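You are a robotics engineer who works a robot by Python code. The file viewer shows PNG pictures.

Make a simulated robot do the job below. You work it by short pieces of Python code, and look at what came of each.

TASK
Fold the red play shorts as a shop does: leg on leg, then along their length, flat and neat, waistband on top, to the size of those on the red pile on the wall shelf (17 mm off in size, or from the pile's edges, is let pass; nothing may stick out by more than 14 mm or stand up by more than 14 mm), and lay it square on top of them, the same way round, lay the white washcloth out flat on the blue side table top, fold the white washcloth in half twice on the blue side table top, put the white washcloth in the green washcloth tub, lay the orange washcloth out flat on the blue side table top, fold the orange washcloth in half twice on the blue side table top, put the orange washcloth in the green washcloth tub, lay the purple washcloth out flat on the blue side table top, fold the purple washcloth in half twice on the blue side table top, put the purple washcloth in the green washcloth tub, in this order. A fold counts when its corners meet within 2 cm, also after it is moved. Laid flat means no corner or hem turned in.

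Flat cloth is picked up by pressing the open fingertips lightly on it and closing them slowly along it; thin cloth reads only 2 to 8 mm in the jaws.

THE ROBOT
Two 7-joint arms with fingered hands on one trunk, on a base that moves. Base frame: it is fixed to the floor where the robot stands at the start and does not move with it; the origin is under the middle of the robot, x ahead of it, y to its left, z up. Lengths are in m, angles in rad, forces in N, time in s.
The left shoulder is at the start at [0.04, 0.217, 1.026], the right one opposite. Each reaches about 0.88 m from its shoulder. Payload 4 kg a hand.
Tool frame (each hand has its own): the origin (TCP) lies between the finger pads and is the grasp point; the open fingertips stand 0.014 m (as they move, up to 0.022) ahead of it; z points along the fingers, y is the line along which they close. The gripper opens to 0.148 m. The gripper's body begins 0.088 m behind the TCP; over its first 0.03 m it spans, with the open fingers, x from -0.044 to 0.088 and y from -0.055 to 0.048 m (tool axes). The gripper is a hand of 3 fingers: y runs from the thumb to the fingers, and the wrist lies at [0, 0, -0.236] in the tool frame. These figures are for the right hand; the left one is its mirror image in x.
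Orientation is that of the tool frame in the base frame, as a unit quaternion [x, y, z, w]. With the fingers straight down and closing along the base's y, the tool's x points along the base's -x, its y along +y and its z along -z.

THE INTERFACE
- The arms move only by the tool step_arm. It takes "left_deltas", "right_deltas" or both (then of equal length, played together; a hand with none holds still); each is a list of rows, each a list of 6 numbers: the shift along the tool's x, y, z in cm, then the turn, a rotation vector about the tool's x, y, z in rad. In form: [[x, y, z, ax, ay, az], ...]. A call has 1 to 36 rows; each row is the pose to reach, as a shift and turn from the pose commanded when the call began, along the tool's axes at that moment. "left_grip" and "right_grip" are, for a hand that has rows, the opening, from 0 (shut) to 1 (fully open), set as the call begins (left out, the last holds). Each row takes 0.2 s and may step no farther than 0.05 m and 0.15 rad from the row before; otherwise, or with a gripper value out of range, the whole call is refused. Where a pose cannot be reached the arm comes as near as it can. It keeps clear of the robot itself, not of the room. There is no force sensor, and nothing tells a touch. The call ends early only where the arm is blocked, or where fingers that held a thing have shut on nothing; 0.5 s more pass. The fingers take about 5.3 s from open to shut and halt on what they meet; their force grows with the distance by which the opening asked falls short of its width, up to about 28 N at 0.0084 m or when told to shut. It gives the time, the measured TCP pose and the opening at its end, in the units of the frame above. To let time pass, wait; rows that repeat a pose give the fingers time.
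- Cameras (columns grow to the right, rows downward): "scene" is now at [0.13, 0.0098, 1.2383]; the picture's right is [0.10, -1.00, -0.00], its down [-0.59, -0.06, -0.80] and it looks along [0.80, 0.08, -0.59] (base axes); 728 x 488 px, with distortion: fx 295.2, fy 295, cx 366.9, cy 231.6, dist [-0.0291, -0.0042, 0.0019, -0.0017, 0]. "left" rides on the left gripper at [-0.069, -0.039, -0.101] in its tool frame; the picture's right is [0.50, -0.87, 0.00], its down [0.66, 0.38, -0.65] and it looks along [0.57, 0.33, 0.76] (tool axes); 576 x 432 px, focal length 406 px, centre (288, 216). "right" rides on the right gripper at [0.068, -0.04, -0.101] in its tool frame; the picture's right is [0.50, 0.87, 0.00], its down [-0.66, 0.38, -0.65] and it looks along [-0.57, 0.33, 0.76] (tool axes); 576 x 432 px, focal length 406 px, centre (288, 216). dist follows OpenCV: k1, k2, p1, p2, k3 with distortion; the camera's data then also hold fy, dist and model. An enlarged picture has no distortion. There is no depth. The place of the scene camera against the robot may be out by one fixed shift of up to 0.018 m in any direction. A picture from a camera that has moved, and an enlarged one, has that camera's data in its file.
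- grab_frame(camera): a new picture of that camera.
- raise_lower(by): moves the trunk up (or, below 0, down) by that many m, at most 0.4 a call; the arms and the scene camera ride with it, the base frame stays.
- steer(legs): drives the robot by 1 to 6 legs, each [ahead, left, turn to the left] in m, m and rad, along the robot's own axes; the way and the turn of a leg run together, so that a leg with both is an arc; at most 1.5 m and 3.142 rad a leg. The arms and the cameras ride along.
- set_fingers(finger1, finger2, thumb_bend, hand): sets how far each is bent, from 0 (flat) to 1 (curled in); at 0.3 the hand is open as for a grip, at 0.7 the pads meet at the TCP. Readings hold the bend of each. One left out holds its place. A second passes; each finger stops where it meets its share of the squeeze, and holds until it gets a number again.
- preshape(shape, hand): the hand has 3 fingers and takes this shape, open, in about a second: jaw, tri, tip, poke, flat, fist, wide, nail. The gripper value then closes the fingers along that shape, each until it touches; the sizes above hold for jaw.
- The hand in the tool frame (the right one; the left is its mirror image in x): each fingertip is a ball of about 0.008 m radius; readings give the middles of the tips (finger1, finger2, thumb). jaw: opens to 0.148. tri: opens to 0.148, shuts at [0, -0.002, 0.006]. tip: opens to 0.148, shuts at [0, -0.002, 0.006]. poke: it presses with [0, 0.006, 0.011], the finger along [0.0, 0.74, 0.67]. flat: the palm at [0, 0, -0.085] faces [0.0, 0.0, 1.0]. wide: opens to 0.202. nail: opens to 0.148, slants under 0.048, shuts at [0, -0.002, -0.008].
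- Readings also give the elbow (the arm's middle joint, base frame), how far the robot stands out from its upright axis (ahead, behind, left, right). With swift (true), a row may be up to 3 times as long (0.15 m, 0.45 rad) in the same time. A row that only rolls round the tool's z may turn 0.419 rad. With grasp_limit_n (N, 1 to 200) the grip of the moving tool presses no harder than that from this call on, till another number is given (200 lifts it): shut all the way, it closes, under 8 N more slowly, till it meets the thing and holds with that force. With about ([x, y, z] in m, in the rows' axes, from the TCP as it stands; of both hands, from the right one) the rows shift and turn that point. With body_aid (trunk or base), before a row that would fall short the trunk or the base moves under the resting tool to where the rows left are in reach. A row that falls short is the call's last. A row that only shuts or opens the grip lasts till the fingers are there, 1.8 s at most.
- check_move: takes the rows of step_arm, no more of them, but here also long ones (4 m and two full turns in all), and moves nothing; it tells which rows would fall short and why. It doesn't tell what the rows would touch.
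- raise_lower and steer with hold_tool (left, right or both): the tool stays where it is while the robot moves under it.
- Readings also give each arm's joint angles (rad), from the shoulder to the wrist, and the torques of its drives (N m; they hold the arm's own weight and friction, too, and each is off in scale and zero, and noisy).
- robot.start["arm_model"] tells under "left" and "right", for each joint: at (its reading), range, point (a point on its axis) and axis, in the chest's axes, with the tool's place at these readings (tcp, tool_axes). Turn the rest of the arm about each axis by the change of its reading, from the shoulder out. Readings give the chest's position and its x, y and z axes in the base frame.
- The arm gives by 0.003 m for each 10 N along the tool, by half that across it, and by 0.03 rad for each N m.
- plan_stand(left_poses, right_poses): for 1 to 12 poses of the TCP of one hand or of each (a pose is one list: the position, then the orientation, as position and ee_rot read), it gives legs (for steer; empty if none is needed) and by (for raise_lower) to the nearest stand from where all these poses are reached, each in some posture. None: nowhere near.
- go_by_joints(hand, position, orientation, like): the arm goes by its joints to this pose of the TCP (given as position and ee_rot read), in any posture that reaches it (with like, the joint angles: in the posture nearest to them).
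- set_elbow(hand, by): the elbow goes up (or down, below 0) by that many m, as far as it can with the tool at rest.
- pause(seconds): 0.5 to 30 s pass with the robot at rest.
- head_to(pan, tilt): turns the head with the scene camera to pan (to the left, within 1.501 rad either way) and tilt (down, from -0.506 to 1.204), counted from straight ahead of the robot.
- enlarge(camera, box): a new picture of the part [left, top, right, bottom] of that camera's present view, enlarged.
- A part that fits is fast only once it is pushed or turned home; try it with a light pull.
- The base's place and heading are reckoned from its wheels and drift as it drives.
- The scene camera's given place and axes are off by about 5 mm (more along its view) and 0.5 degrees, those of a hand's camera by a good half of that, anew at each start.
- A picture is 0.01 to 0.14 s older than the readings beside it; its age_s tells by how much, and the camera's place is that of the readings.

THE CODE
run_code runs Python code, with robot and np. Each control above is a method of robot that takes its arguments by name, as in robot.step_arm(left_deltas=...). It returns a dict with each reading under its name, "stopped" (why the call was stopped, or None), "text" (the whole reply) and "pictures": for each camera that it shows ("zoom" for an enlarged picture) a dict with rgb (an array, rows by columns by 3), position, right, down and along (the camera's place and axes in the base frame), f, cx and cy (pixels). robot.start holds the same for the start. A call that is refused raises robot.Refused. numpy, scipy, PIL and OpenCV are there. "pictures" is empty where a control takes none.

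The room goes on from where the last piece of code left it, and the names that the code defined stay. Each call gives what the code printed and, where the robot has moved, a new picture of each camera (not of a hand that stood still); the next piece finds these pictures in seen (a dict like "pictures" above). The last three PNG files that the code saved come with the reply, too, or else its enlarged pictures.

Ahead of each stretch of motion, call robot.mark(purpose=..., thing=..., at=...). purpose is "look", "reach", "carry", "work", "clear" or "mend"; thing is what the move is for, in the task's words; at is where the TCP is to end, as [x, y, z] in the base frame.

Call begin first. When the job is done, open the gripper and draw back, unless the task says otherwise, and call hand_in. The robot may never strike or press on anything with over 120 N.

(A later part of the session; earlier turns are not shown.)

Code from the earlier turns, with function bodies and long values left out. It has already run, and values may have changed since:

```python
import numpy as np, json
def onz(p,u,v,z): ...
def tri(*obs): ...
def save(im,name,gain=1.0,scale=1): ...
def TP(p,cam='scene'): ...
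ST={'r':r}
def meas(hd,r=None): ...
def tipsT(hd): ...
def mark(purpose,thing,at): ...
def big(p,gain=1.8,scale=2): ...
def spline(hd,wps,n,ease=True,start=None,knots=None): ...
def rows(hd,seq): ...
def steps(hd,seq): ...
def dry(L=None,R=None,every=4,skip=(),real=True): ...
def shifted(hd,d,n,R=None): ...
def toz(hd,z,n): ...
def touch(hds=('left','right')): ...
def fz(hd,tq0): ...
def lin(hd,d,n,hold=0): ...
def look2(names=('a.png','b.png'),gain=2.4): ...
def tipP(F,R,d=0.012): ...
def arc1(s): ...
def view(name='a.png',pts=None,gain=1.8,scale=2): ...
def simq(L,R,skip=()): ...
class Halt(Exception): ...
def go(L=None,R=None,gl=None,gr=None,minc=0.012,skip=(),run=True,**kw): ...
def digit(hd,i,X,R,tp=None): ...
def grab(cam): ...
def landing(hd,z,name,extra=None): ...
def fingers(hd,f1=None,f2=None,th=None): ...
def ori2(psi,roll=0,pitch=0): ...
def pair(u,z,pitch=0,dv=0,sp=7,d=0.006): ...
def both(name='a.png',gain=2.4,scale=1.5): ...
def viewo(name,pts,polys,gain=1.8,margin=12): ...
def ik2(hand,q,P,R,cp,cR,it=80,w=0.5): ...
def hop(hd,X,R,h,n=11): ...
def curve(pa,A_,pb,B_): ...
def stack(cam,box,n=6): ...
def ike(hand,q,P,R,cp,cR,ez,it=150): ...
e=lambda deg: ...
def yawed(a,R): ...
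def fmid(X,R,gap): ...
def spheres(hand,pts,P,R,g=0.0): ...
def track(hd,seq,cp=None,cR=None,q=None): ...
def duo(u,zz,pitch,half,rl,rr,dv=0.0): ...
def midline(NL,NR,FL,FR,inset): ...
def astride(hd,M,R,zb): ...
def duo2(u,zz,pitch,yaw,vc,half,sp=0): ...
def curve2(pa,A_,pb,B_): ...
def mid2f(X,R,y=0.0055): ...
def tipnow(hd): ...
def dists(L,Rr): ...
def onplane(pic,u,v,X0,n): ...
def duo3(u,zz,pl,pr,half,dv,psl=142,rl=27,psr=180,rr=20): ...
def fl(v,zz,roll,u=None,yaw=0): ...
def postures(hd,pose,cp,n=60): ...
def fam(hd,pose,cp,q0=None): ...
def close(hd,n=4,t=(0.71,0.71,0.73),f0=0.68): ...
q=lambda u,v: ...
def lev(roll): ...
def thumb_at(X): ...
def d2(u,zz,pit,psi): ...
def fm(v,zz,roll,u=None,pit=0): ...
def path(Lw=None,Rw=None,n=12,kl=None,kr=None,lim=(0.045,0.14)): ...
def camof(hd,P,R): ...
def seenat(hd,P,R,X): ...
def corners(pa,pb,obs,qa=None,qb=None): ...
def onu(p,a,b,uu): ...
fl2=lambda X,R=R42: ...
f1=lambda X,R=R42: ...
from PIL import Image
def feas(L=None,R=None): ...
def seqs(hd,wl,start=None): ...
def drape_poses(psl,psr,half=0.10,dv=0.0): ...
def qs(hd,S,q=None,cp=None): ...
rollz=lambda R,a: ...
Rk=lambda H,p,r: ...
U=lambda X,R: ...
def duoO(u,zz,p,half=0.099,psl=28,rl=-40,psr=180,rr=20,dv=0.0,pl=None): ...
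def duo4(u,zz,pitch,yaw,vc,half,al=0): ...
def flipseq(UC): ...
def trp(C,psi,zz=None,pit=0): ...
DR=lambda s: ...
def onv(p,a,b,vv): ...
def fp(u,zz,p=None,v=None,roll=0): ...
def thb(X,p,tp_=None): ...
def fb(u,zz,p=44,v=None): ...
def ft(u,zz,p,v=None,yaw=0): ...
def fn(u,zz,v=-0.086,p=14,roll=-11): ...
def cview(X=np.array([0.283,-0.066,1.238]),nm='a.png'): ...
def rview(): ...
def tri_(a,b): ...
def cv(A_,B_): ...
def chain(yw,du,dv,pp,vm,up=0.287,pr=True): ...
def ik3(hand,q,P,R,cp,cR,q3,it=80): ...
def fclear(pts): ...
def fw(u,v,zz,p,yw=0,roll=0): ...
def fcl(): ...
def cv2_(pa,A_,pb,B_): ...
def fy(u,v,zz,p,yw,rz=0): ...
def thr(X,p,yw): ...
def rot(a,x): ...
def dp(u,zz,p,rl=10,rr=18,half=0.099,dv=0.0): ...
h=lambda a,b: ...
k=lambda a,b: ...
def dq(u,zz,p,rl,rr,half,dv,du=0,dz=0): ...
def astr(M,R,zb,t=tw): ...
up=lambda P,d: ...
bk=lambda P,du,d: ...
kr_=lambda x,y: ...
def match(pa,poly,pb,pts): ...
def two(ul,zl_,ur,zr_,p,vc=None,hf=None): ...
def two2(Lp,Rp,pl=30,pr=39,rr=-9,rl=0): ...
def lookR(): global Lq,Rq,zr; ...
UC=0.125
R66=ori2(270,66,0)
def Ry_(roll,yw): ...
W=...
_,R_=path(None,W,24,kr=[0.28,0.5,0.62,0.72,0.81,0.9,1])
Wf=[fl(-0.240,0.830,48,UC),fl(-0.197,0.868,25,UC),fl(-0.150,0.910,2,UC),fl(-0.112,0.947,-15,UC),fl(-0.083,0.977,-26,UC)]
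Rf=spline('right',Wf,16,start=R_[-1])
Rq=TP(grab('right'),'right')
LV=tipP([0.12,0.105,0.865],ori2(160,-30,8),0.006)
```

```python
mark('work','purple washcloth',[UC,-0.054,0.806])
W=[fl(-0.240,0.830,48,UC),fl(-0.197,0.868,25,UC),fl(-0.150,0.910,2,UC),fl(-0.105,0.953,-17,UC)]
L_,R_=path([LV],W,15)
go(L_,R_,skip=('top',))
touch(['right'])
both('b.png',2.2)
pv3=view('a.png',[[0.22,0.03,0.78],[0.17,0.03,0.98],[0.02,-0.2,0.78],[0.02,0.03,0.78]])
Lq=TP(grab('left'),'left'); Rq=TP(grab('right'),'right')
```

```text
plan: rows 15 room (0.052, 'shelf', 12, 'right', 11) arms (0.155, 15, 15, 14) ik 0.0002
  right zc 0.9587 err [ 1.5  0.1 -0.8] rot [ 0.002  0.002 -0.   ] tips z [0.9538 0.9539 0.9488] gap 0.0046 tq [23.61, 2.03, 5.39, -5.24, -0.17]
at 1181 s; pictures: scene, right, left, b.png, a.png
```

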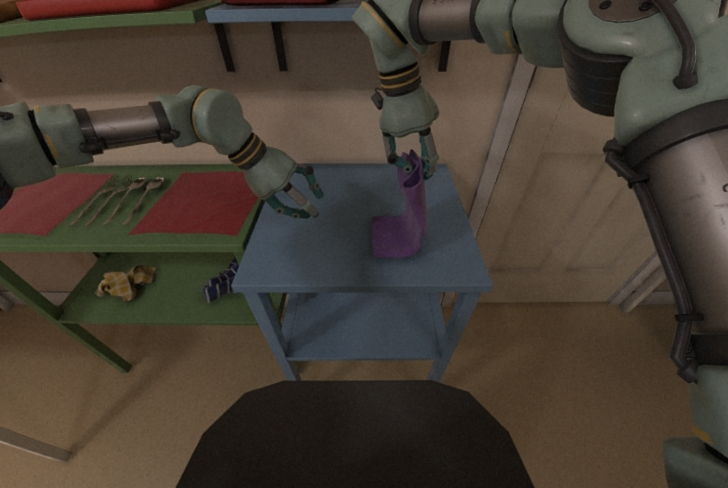

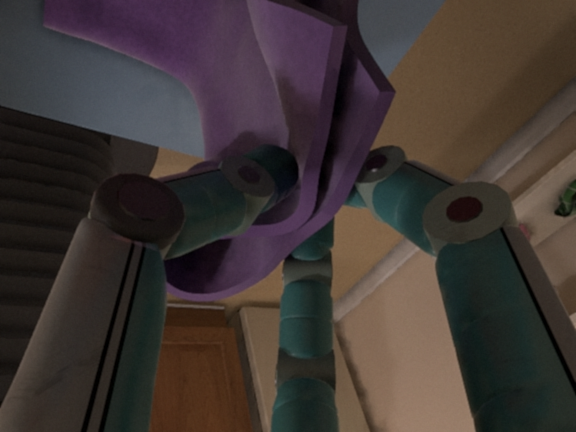

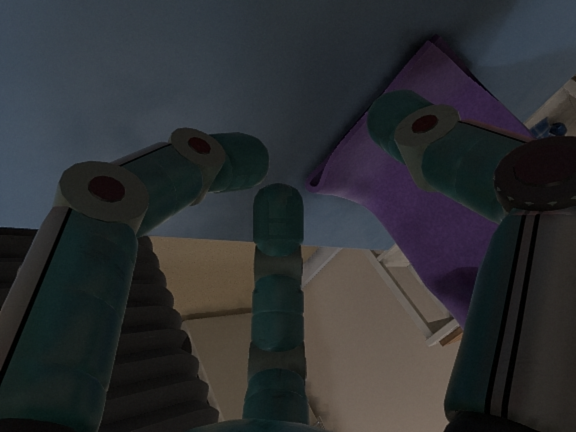

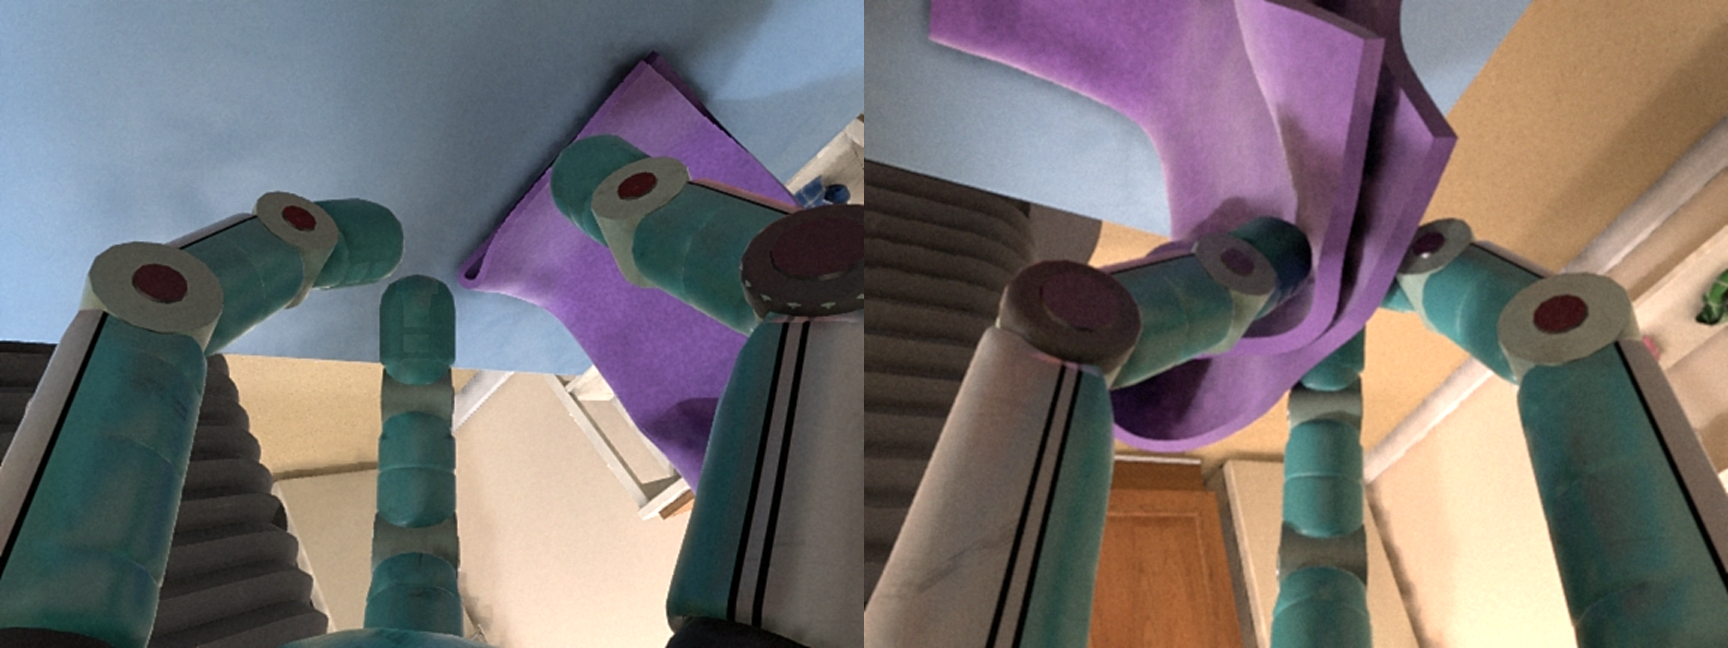

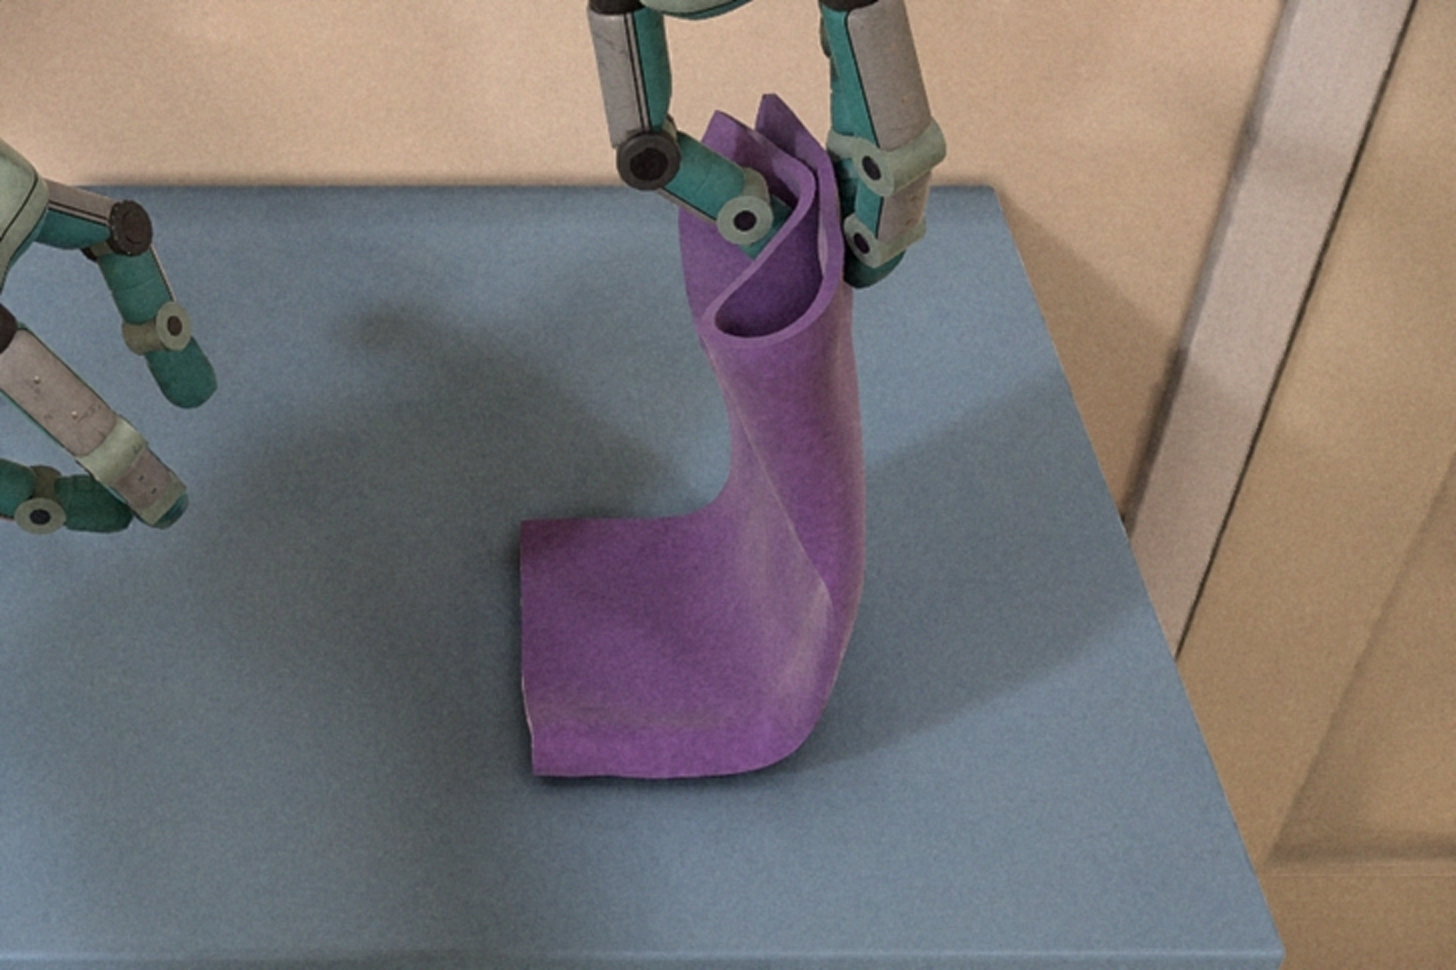

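```python
zl=stack('left',[385,5,481,77],5); save(zl['rgb'],'a.png',3,2)
print('top',tri((pv3,*h(521,520)),(Lq,*k(644,61))),onz(Lq,*k(644,61),0.790),onz(pv3,*h(521,520),0.790),'bottom',onz(Lq,*k(654,52),0.785))
print('tube end',tri((pv3,*h(533,775)),(Lq,*k(468,290))))
print('held inner',tri((pv3,*h(718,111)),(Rq,*kr_(1374,40))),'outer',tri((pv3,*h(769,95)),(Rq,*kr_(1445,138))),'held tube',tri((pv3,*h(745,346)),(Rq,*kr_(1165,450))),'pinch',meas('right')[0]+0.006*meas('right')[1][:,2])
P,R=meas('right')
for nm,a,b in (('inner',(718,111),(1374,40)),('outer',(769,95),(1445,138)),('tube',(745,346),(1165,450))):
    X=tri((pv3,*h(*a)),(Rq,*kr_(*b)))[0]; print(nm,np.round(R.T@(X-P)-[0,0,0.006],4))
```

```text
top (array([ 0.191 , -0.0201,  0.788 ]), [0.0008, 0.0008]) [ 0.1902 -0.0161  0.79  ] [ 0.1898 -0.0204  0.79  ] bottom [ 0.1954 -0.0244  0.785 ]
tube end (array([ 0.0666, -0.0247,  0.7888]), [0.0033, 0.0033])
held inner (array([ 0.1774, -0.0787,  0.9662]), [0.0004, 0.0004]) outer (array([ 0.1723, -0.0927,  0.9743]), [0.0002, 0.0002]) held tube (array([ 0.0692, -0.0843,  0.96  ]), [0.0087, 0.0087]) pinch [ 0.1265 -0.1049  0.9522]
inner [ 0.0509 -0.021  -0.0212]
outer [ 0.0457 -0.0052 -0.0248]
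tube [-0.0573 -0.0175 -0.0134]
at 1181 s; pictures: a.png
```

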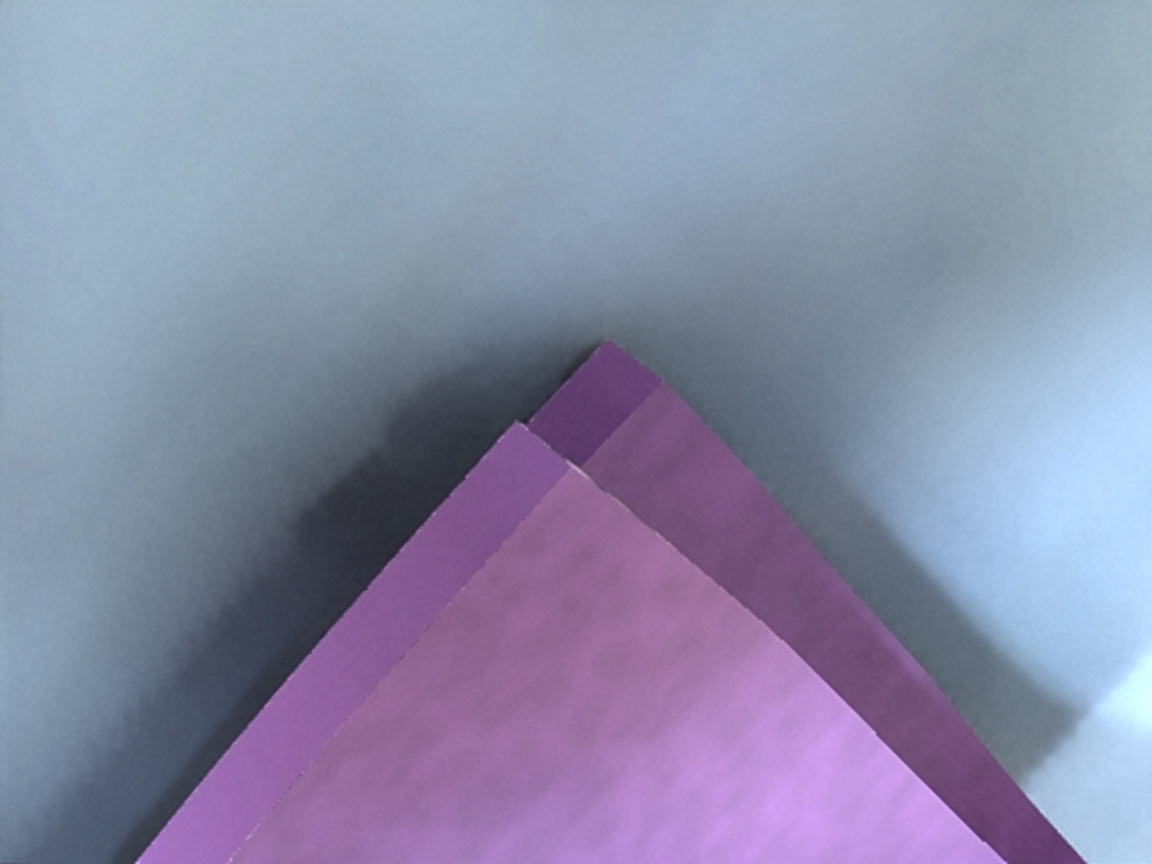

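```python
L1=onz(zl,*h(662,380),0.785); L2=onz(zl,*h(570,462),0.790); print(L1,L2,onz(zl,*h(608,341),0.7803),onz(zl,*h(519,421),0.785))
W=[fl(-0.122,0.934,-17,UC+0.001),fl(-0.141,0.908,-14,UC+0.003),fl(-0.138,0.887,-11,UC+0.005),fl(-0.106,0.873,-11,UC+0.007),fl(-0.072,0.845,-11,UC+0.008),fl(-0.056,0.823,-8,UC+0.009)]
_,R_=path(None,W,14)
go(None,R_,skip=('top',))
pv3=view('a.png',[[0.22,0.03,0.78],[0.17,0.03,0.88],[0.02,-0.2,0.78],[0.02,0.03,0.78]])
both('b.png',2.2)
Lq=TP(grab('left'),'left'); Rq=TP(grab('right'),'right')
```

```text
[ 0.1964 -0.0293  0.785 ] [ 0.1904 -0.0206  0.79  ] [ 0.1964 -0.0302  0.7803] [ 0.1906 -0.0221  0.785 ]
plan: rows 14 room (0.051, 'shelf', 12, 'right', 2) arms (0.091, 17, 15, 13) ik 0.0002
at 1184 s; pictures: scene, right, a.png, b.png
```

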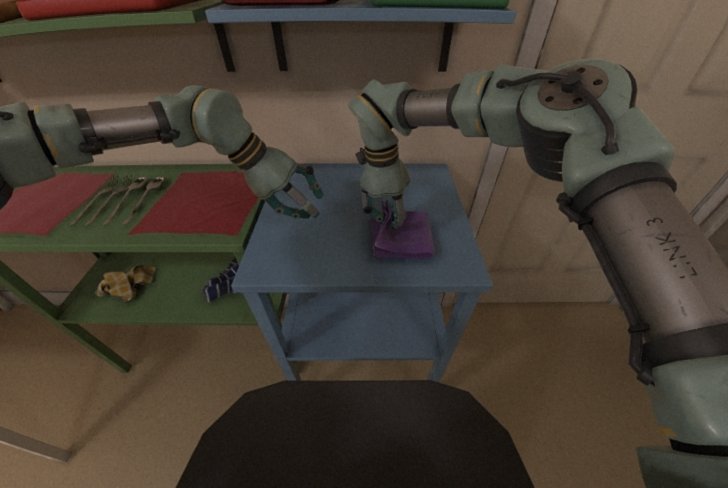

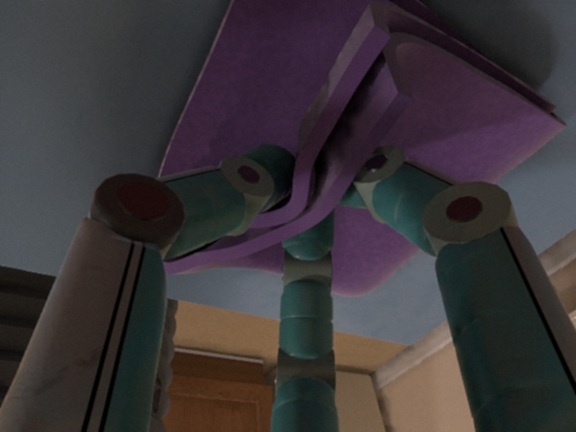

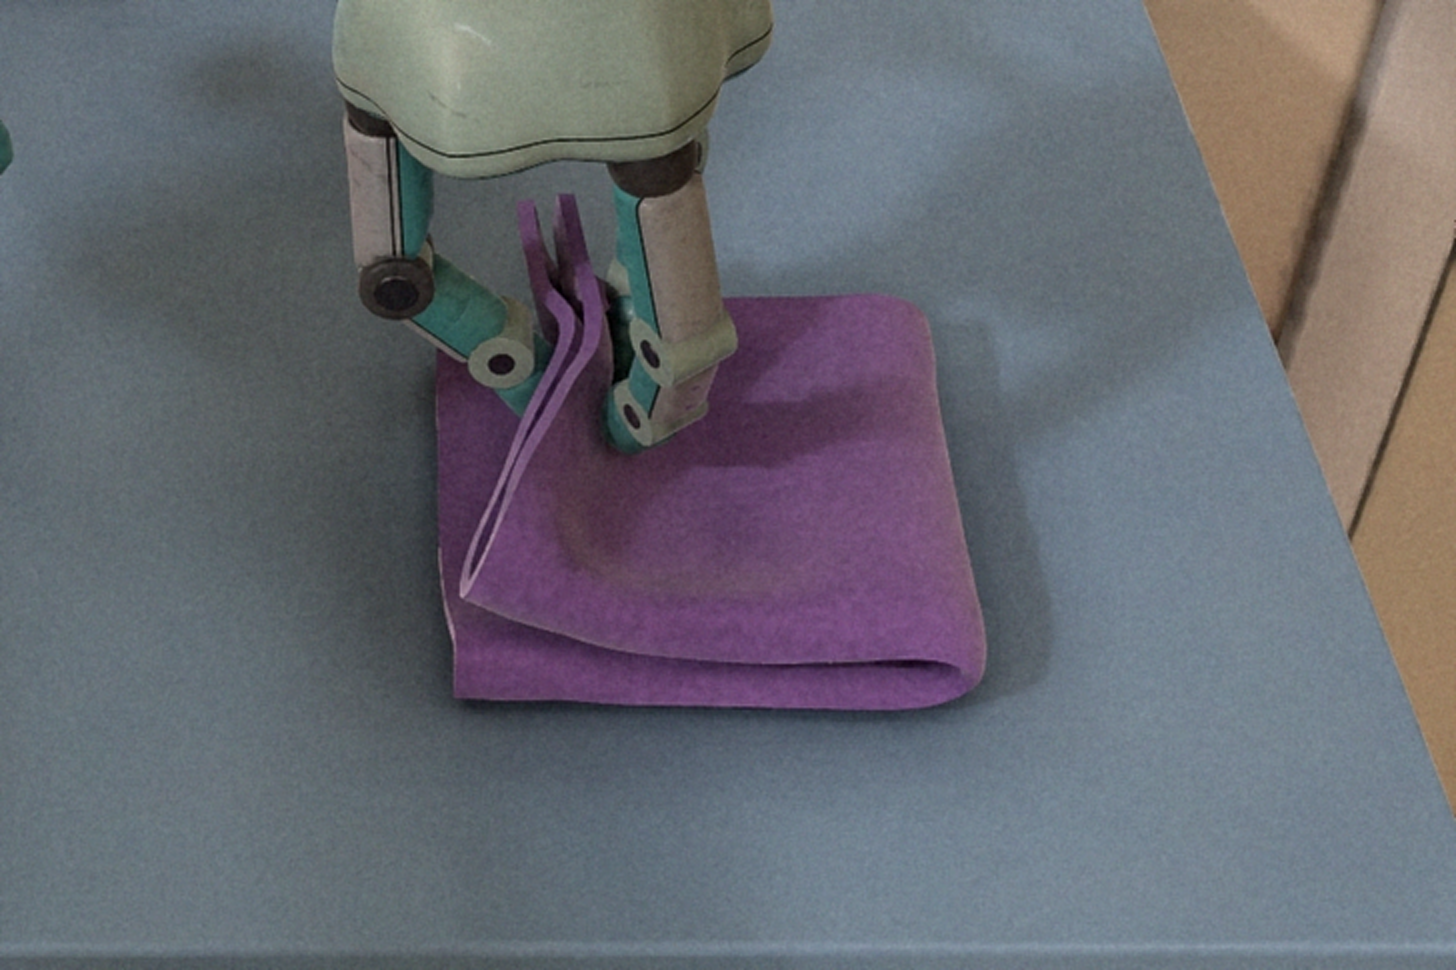

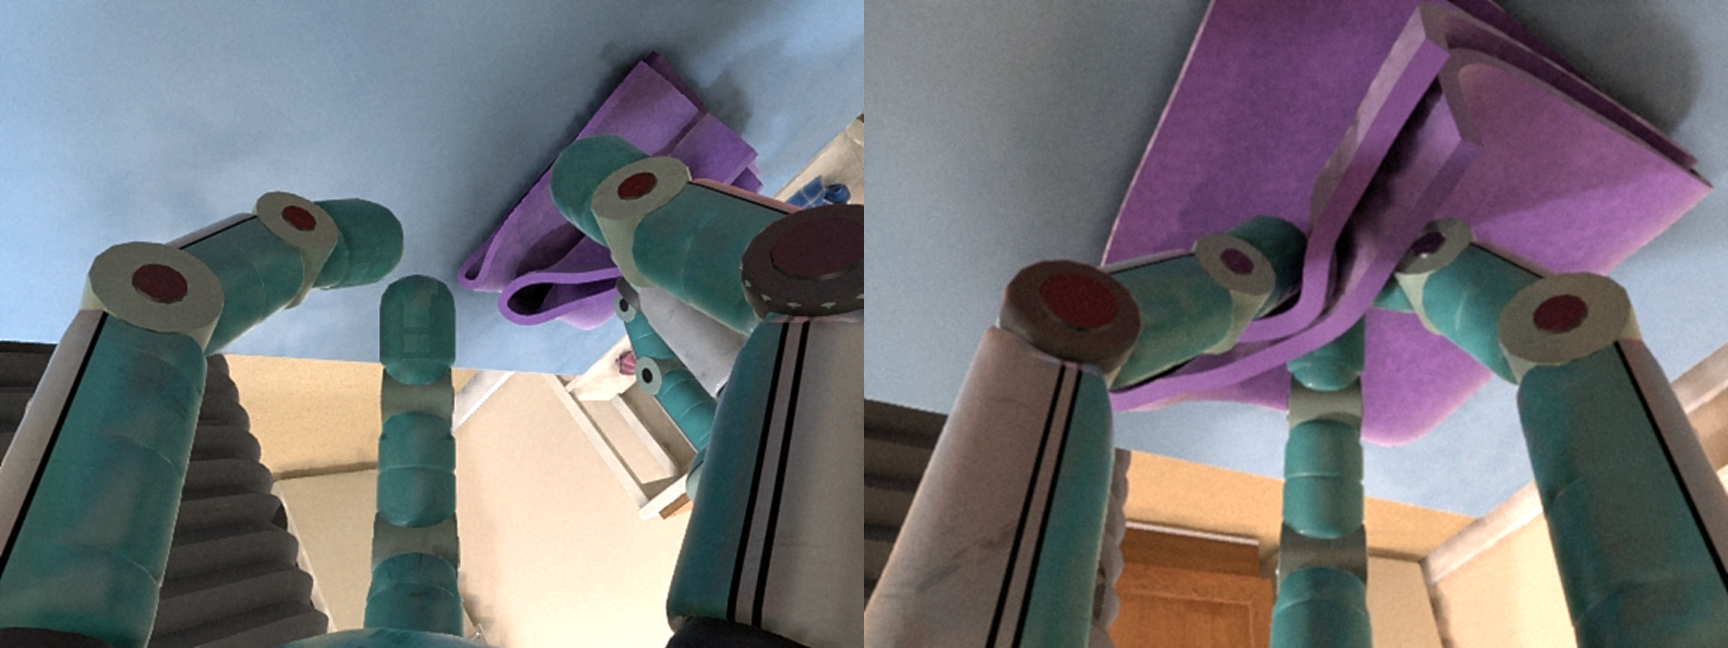

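```python
print('inner',tri((pv3,*h(527,202)),(Lq,*k(757,153)),(Rq,*kr_(1437,42))),'outer',tri((pv3,*h(567,196)),(Lq,*k(762,187)),(Rq,*kr_(1470,145))))
print('held tube end',tri((pv3,*h(466,598)),(Lq,*k(501,303))),'lying tube end',tri((pv3,*h(455,697)),(Lq,*k(462,280))))
print('nose',onz(pv3,*h(985,660),0.795),onz(pv3,*h(930,320),0.795))
print('outer far hem',[np.round(onz(Rq,*kr_(*p_),z_),4) for p_,z_ in (((1470,58),0.812),((1520,68),0.804),((1600,118),0.803),((1710,185),0.803))])
print('inner far hem',[np.round(onz(Rq,*kr_(*p_),z_),4) for p_,z_ in (((1430,5),0.81),((1500,25),0.797),((1600,95),0.797),((1697,162),0.797))])
print('lying far hem',[np.round(onz(Rq,*kr_(*p_),z_),4) for p_,z_ in (((1497,0),0.785),((1600,85),0.785))])
print('pinch',meas('right')[0]+0.006*meas('right')[1][:,2])
```

```text
inner (array([ 0.1902, -0.0426,  0.8379]), [0.0005, 0.0011, 0.0008]) outer (array([ 0.1825, -0.0522,  0.8456]), [0.0004, 0.0013, 0.0011])
held tube end (array([ 0.0778, -0.0259,  0.8086]), [0.001, 0.001]) lying tube end (array([ 0.069 , -0.024 ,  0.7843]), [0.0016, 0.0016])
nose [ 0.0695 -0.1476  0.795 ] [ 0.1932 -0.1534  0.795 ]
outer far hem [array([ 0.1862, -0.0626,  0.812 ]), array([ 0.1884, -0.0781,  0.804 ]), array([ 0.1887, -0.1039,  0.803 ]), array([ 0.1897, -0.1458,  0.803 ])]
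inner far hem [array([ 0.1896, -0.0507,  0.81  ]), array([ 0.1921, -0.0722,  0.797 ]), array([ 0.1919, -0.1044,  0.797 ]), array([ 0.1918, -0.1431,  0.797 ])]
lying far hem [array([ 0.1948, -0.0747,  0.785 ]), array([ 0.1927, -0.1122,  0.785 ])]
pinch [ 0.1351 -0.0562  0.8217]
at 1184 s; pictures: none, as the robot has not moved
```

```python
_,R_=path(None,[fl(-0.0512,0.8058,-2,UC+0.010)],4)
go(None,R_,skip=('top',))
touch(['right'])
mark('clear','purple washcloth',[UC+0.01,-0.066,0.865])
fingers('right',0.69,0.69,0.55); fingers('right',0.69,0.69,0.42)
pv3=view('a.png',[[0.22,0.03,0.78],[0.17,0.03,0.88],[0.02,-0.2,0.78],[0.02,0.03,0.78]])
both('b.png',2.2)
```

```text
plan: rows 4 room (0.091, 'shelf', 12, 'right', 0) arms (0.091, 17, 15, 0) ik 0.0001
  right zc 0.8118 err [ 1.2 -0.7 -0.5] rot [-0.006  0.004 -0.002] tips z [0.8048 0.8049 0.8044] gap 0.0048 tq [24.48, 1.08, 7.72, -3.97, 0.18]
at 1187 s; pictures: scene, right, a.png, b.png
```

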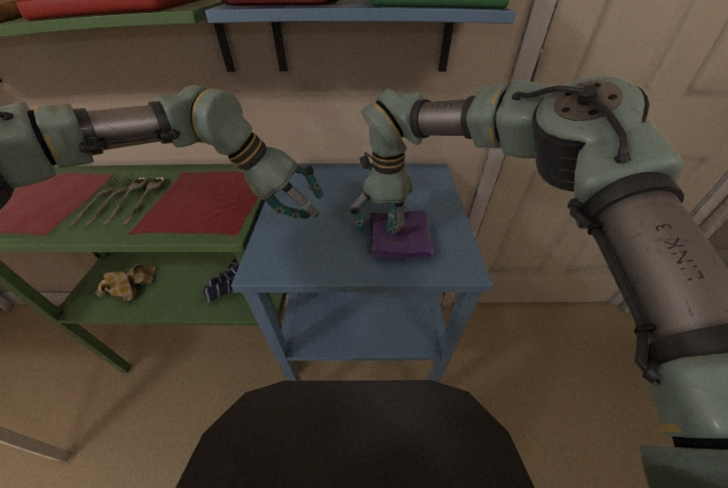

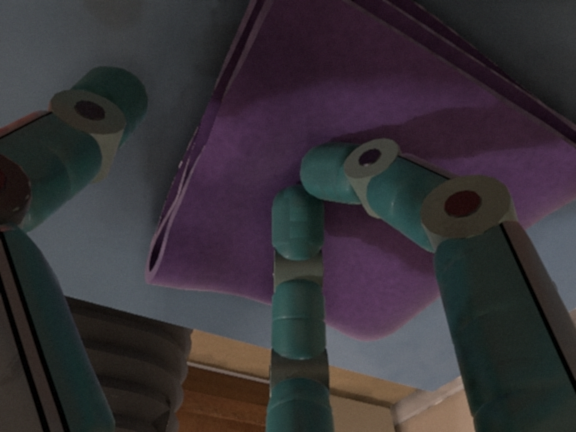

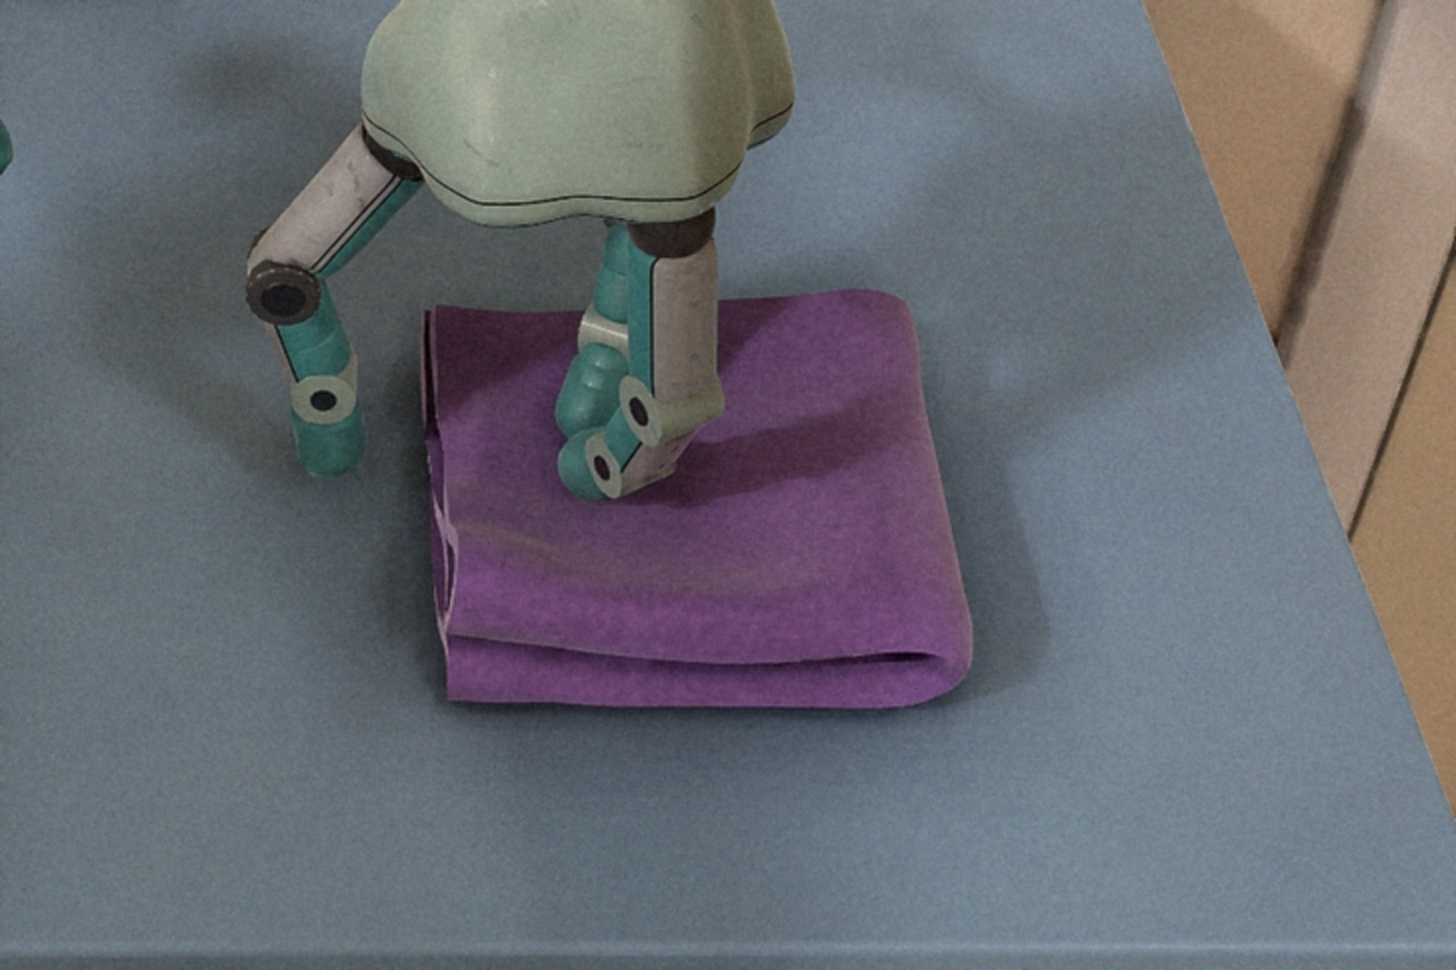

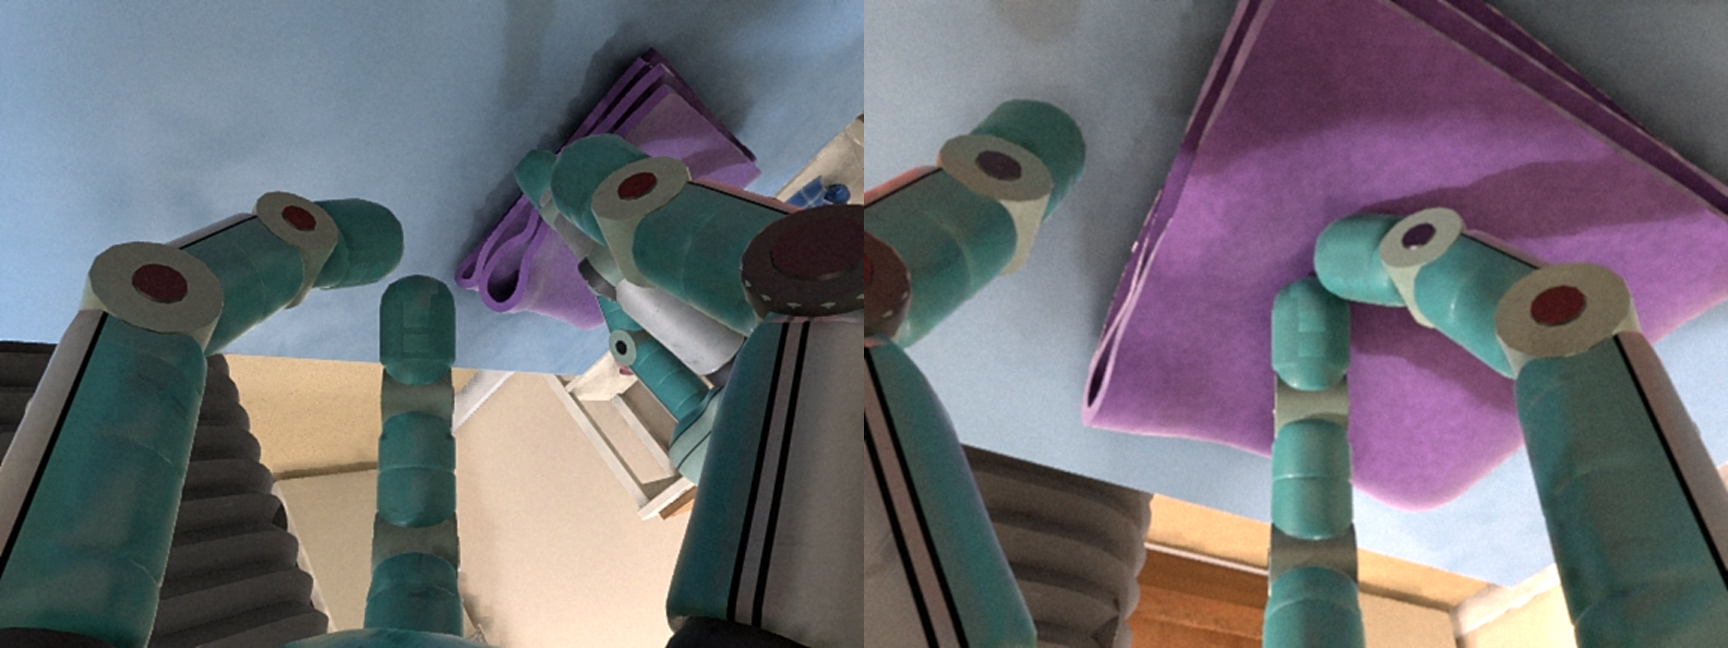

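```python
L,R=path(None,[fl(-0.052,0.826,-2,UC+0.010),fl(-0.085,0.855,0,UC+0.005)],6)
go(None,R,skip=('top',))
pl=TP(grab('left'),'left'); pr=TP(grab('right'),'right')
zl=stack('left',[390,15,486,87],6); save(zl['rgb'],'a.png',3,2)
ps=view('b.png',[[0.04,0.03,0.78],[0.22,0.03,0.78],[0.22,-0.17,0.78],[0.04,-0.17,0.78]],1.7)
```

```text
plan: rows 6 room (0.07, 'shelf', 12, 'right', 4) arms (0.095, 17, 15, 0) ik 0.0002
at 1189 s; pictures: scene, right, a.png, b.png
```

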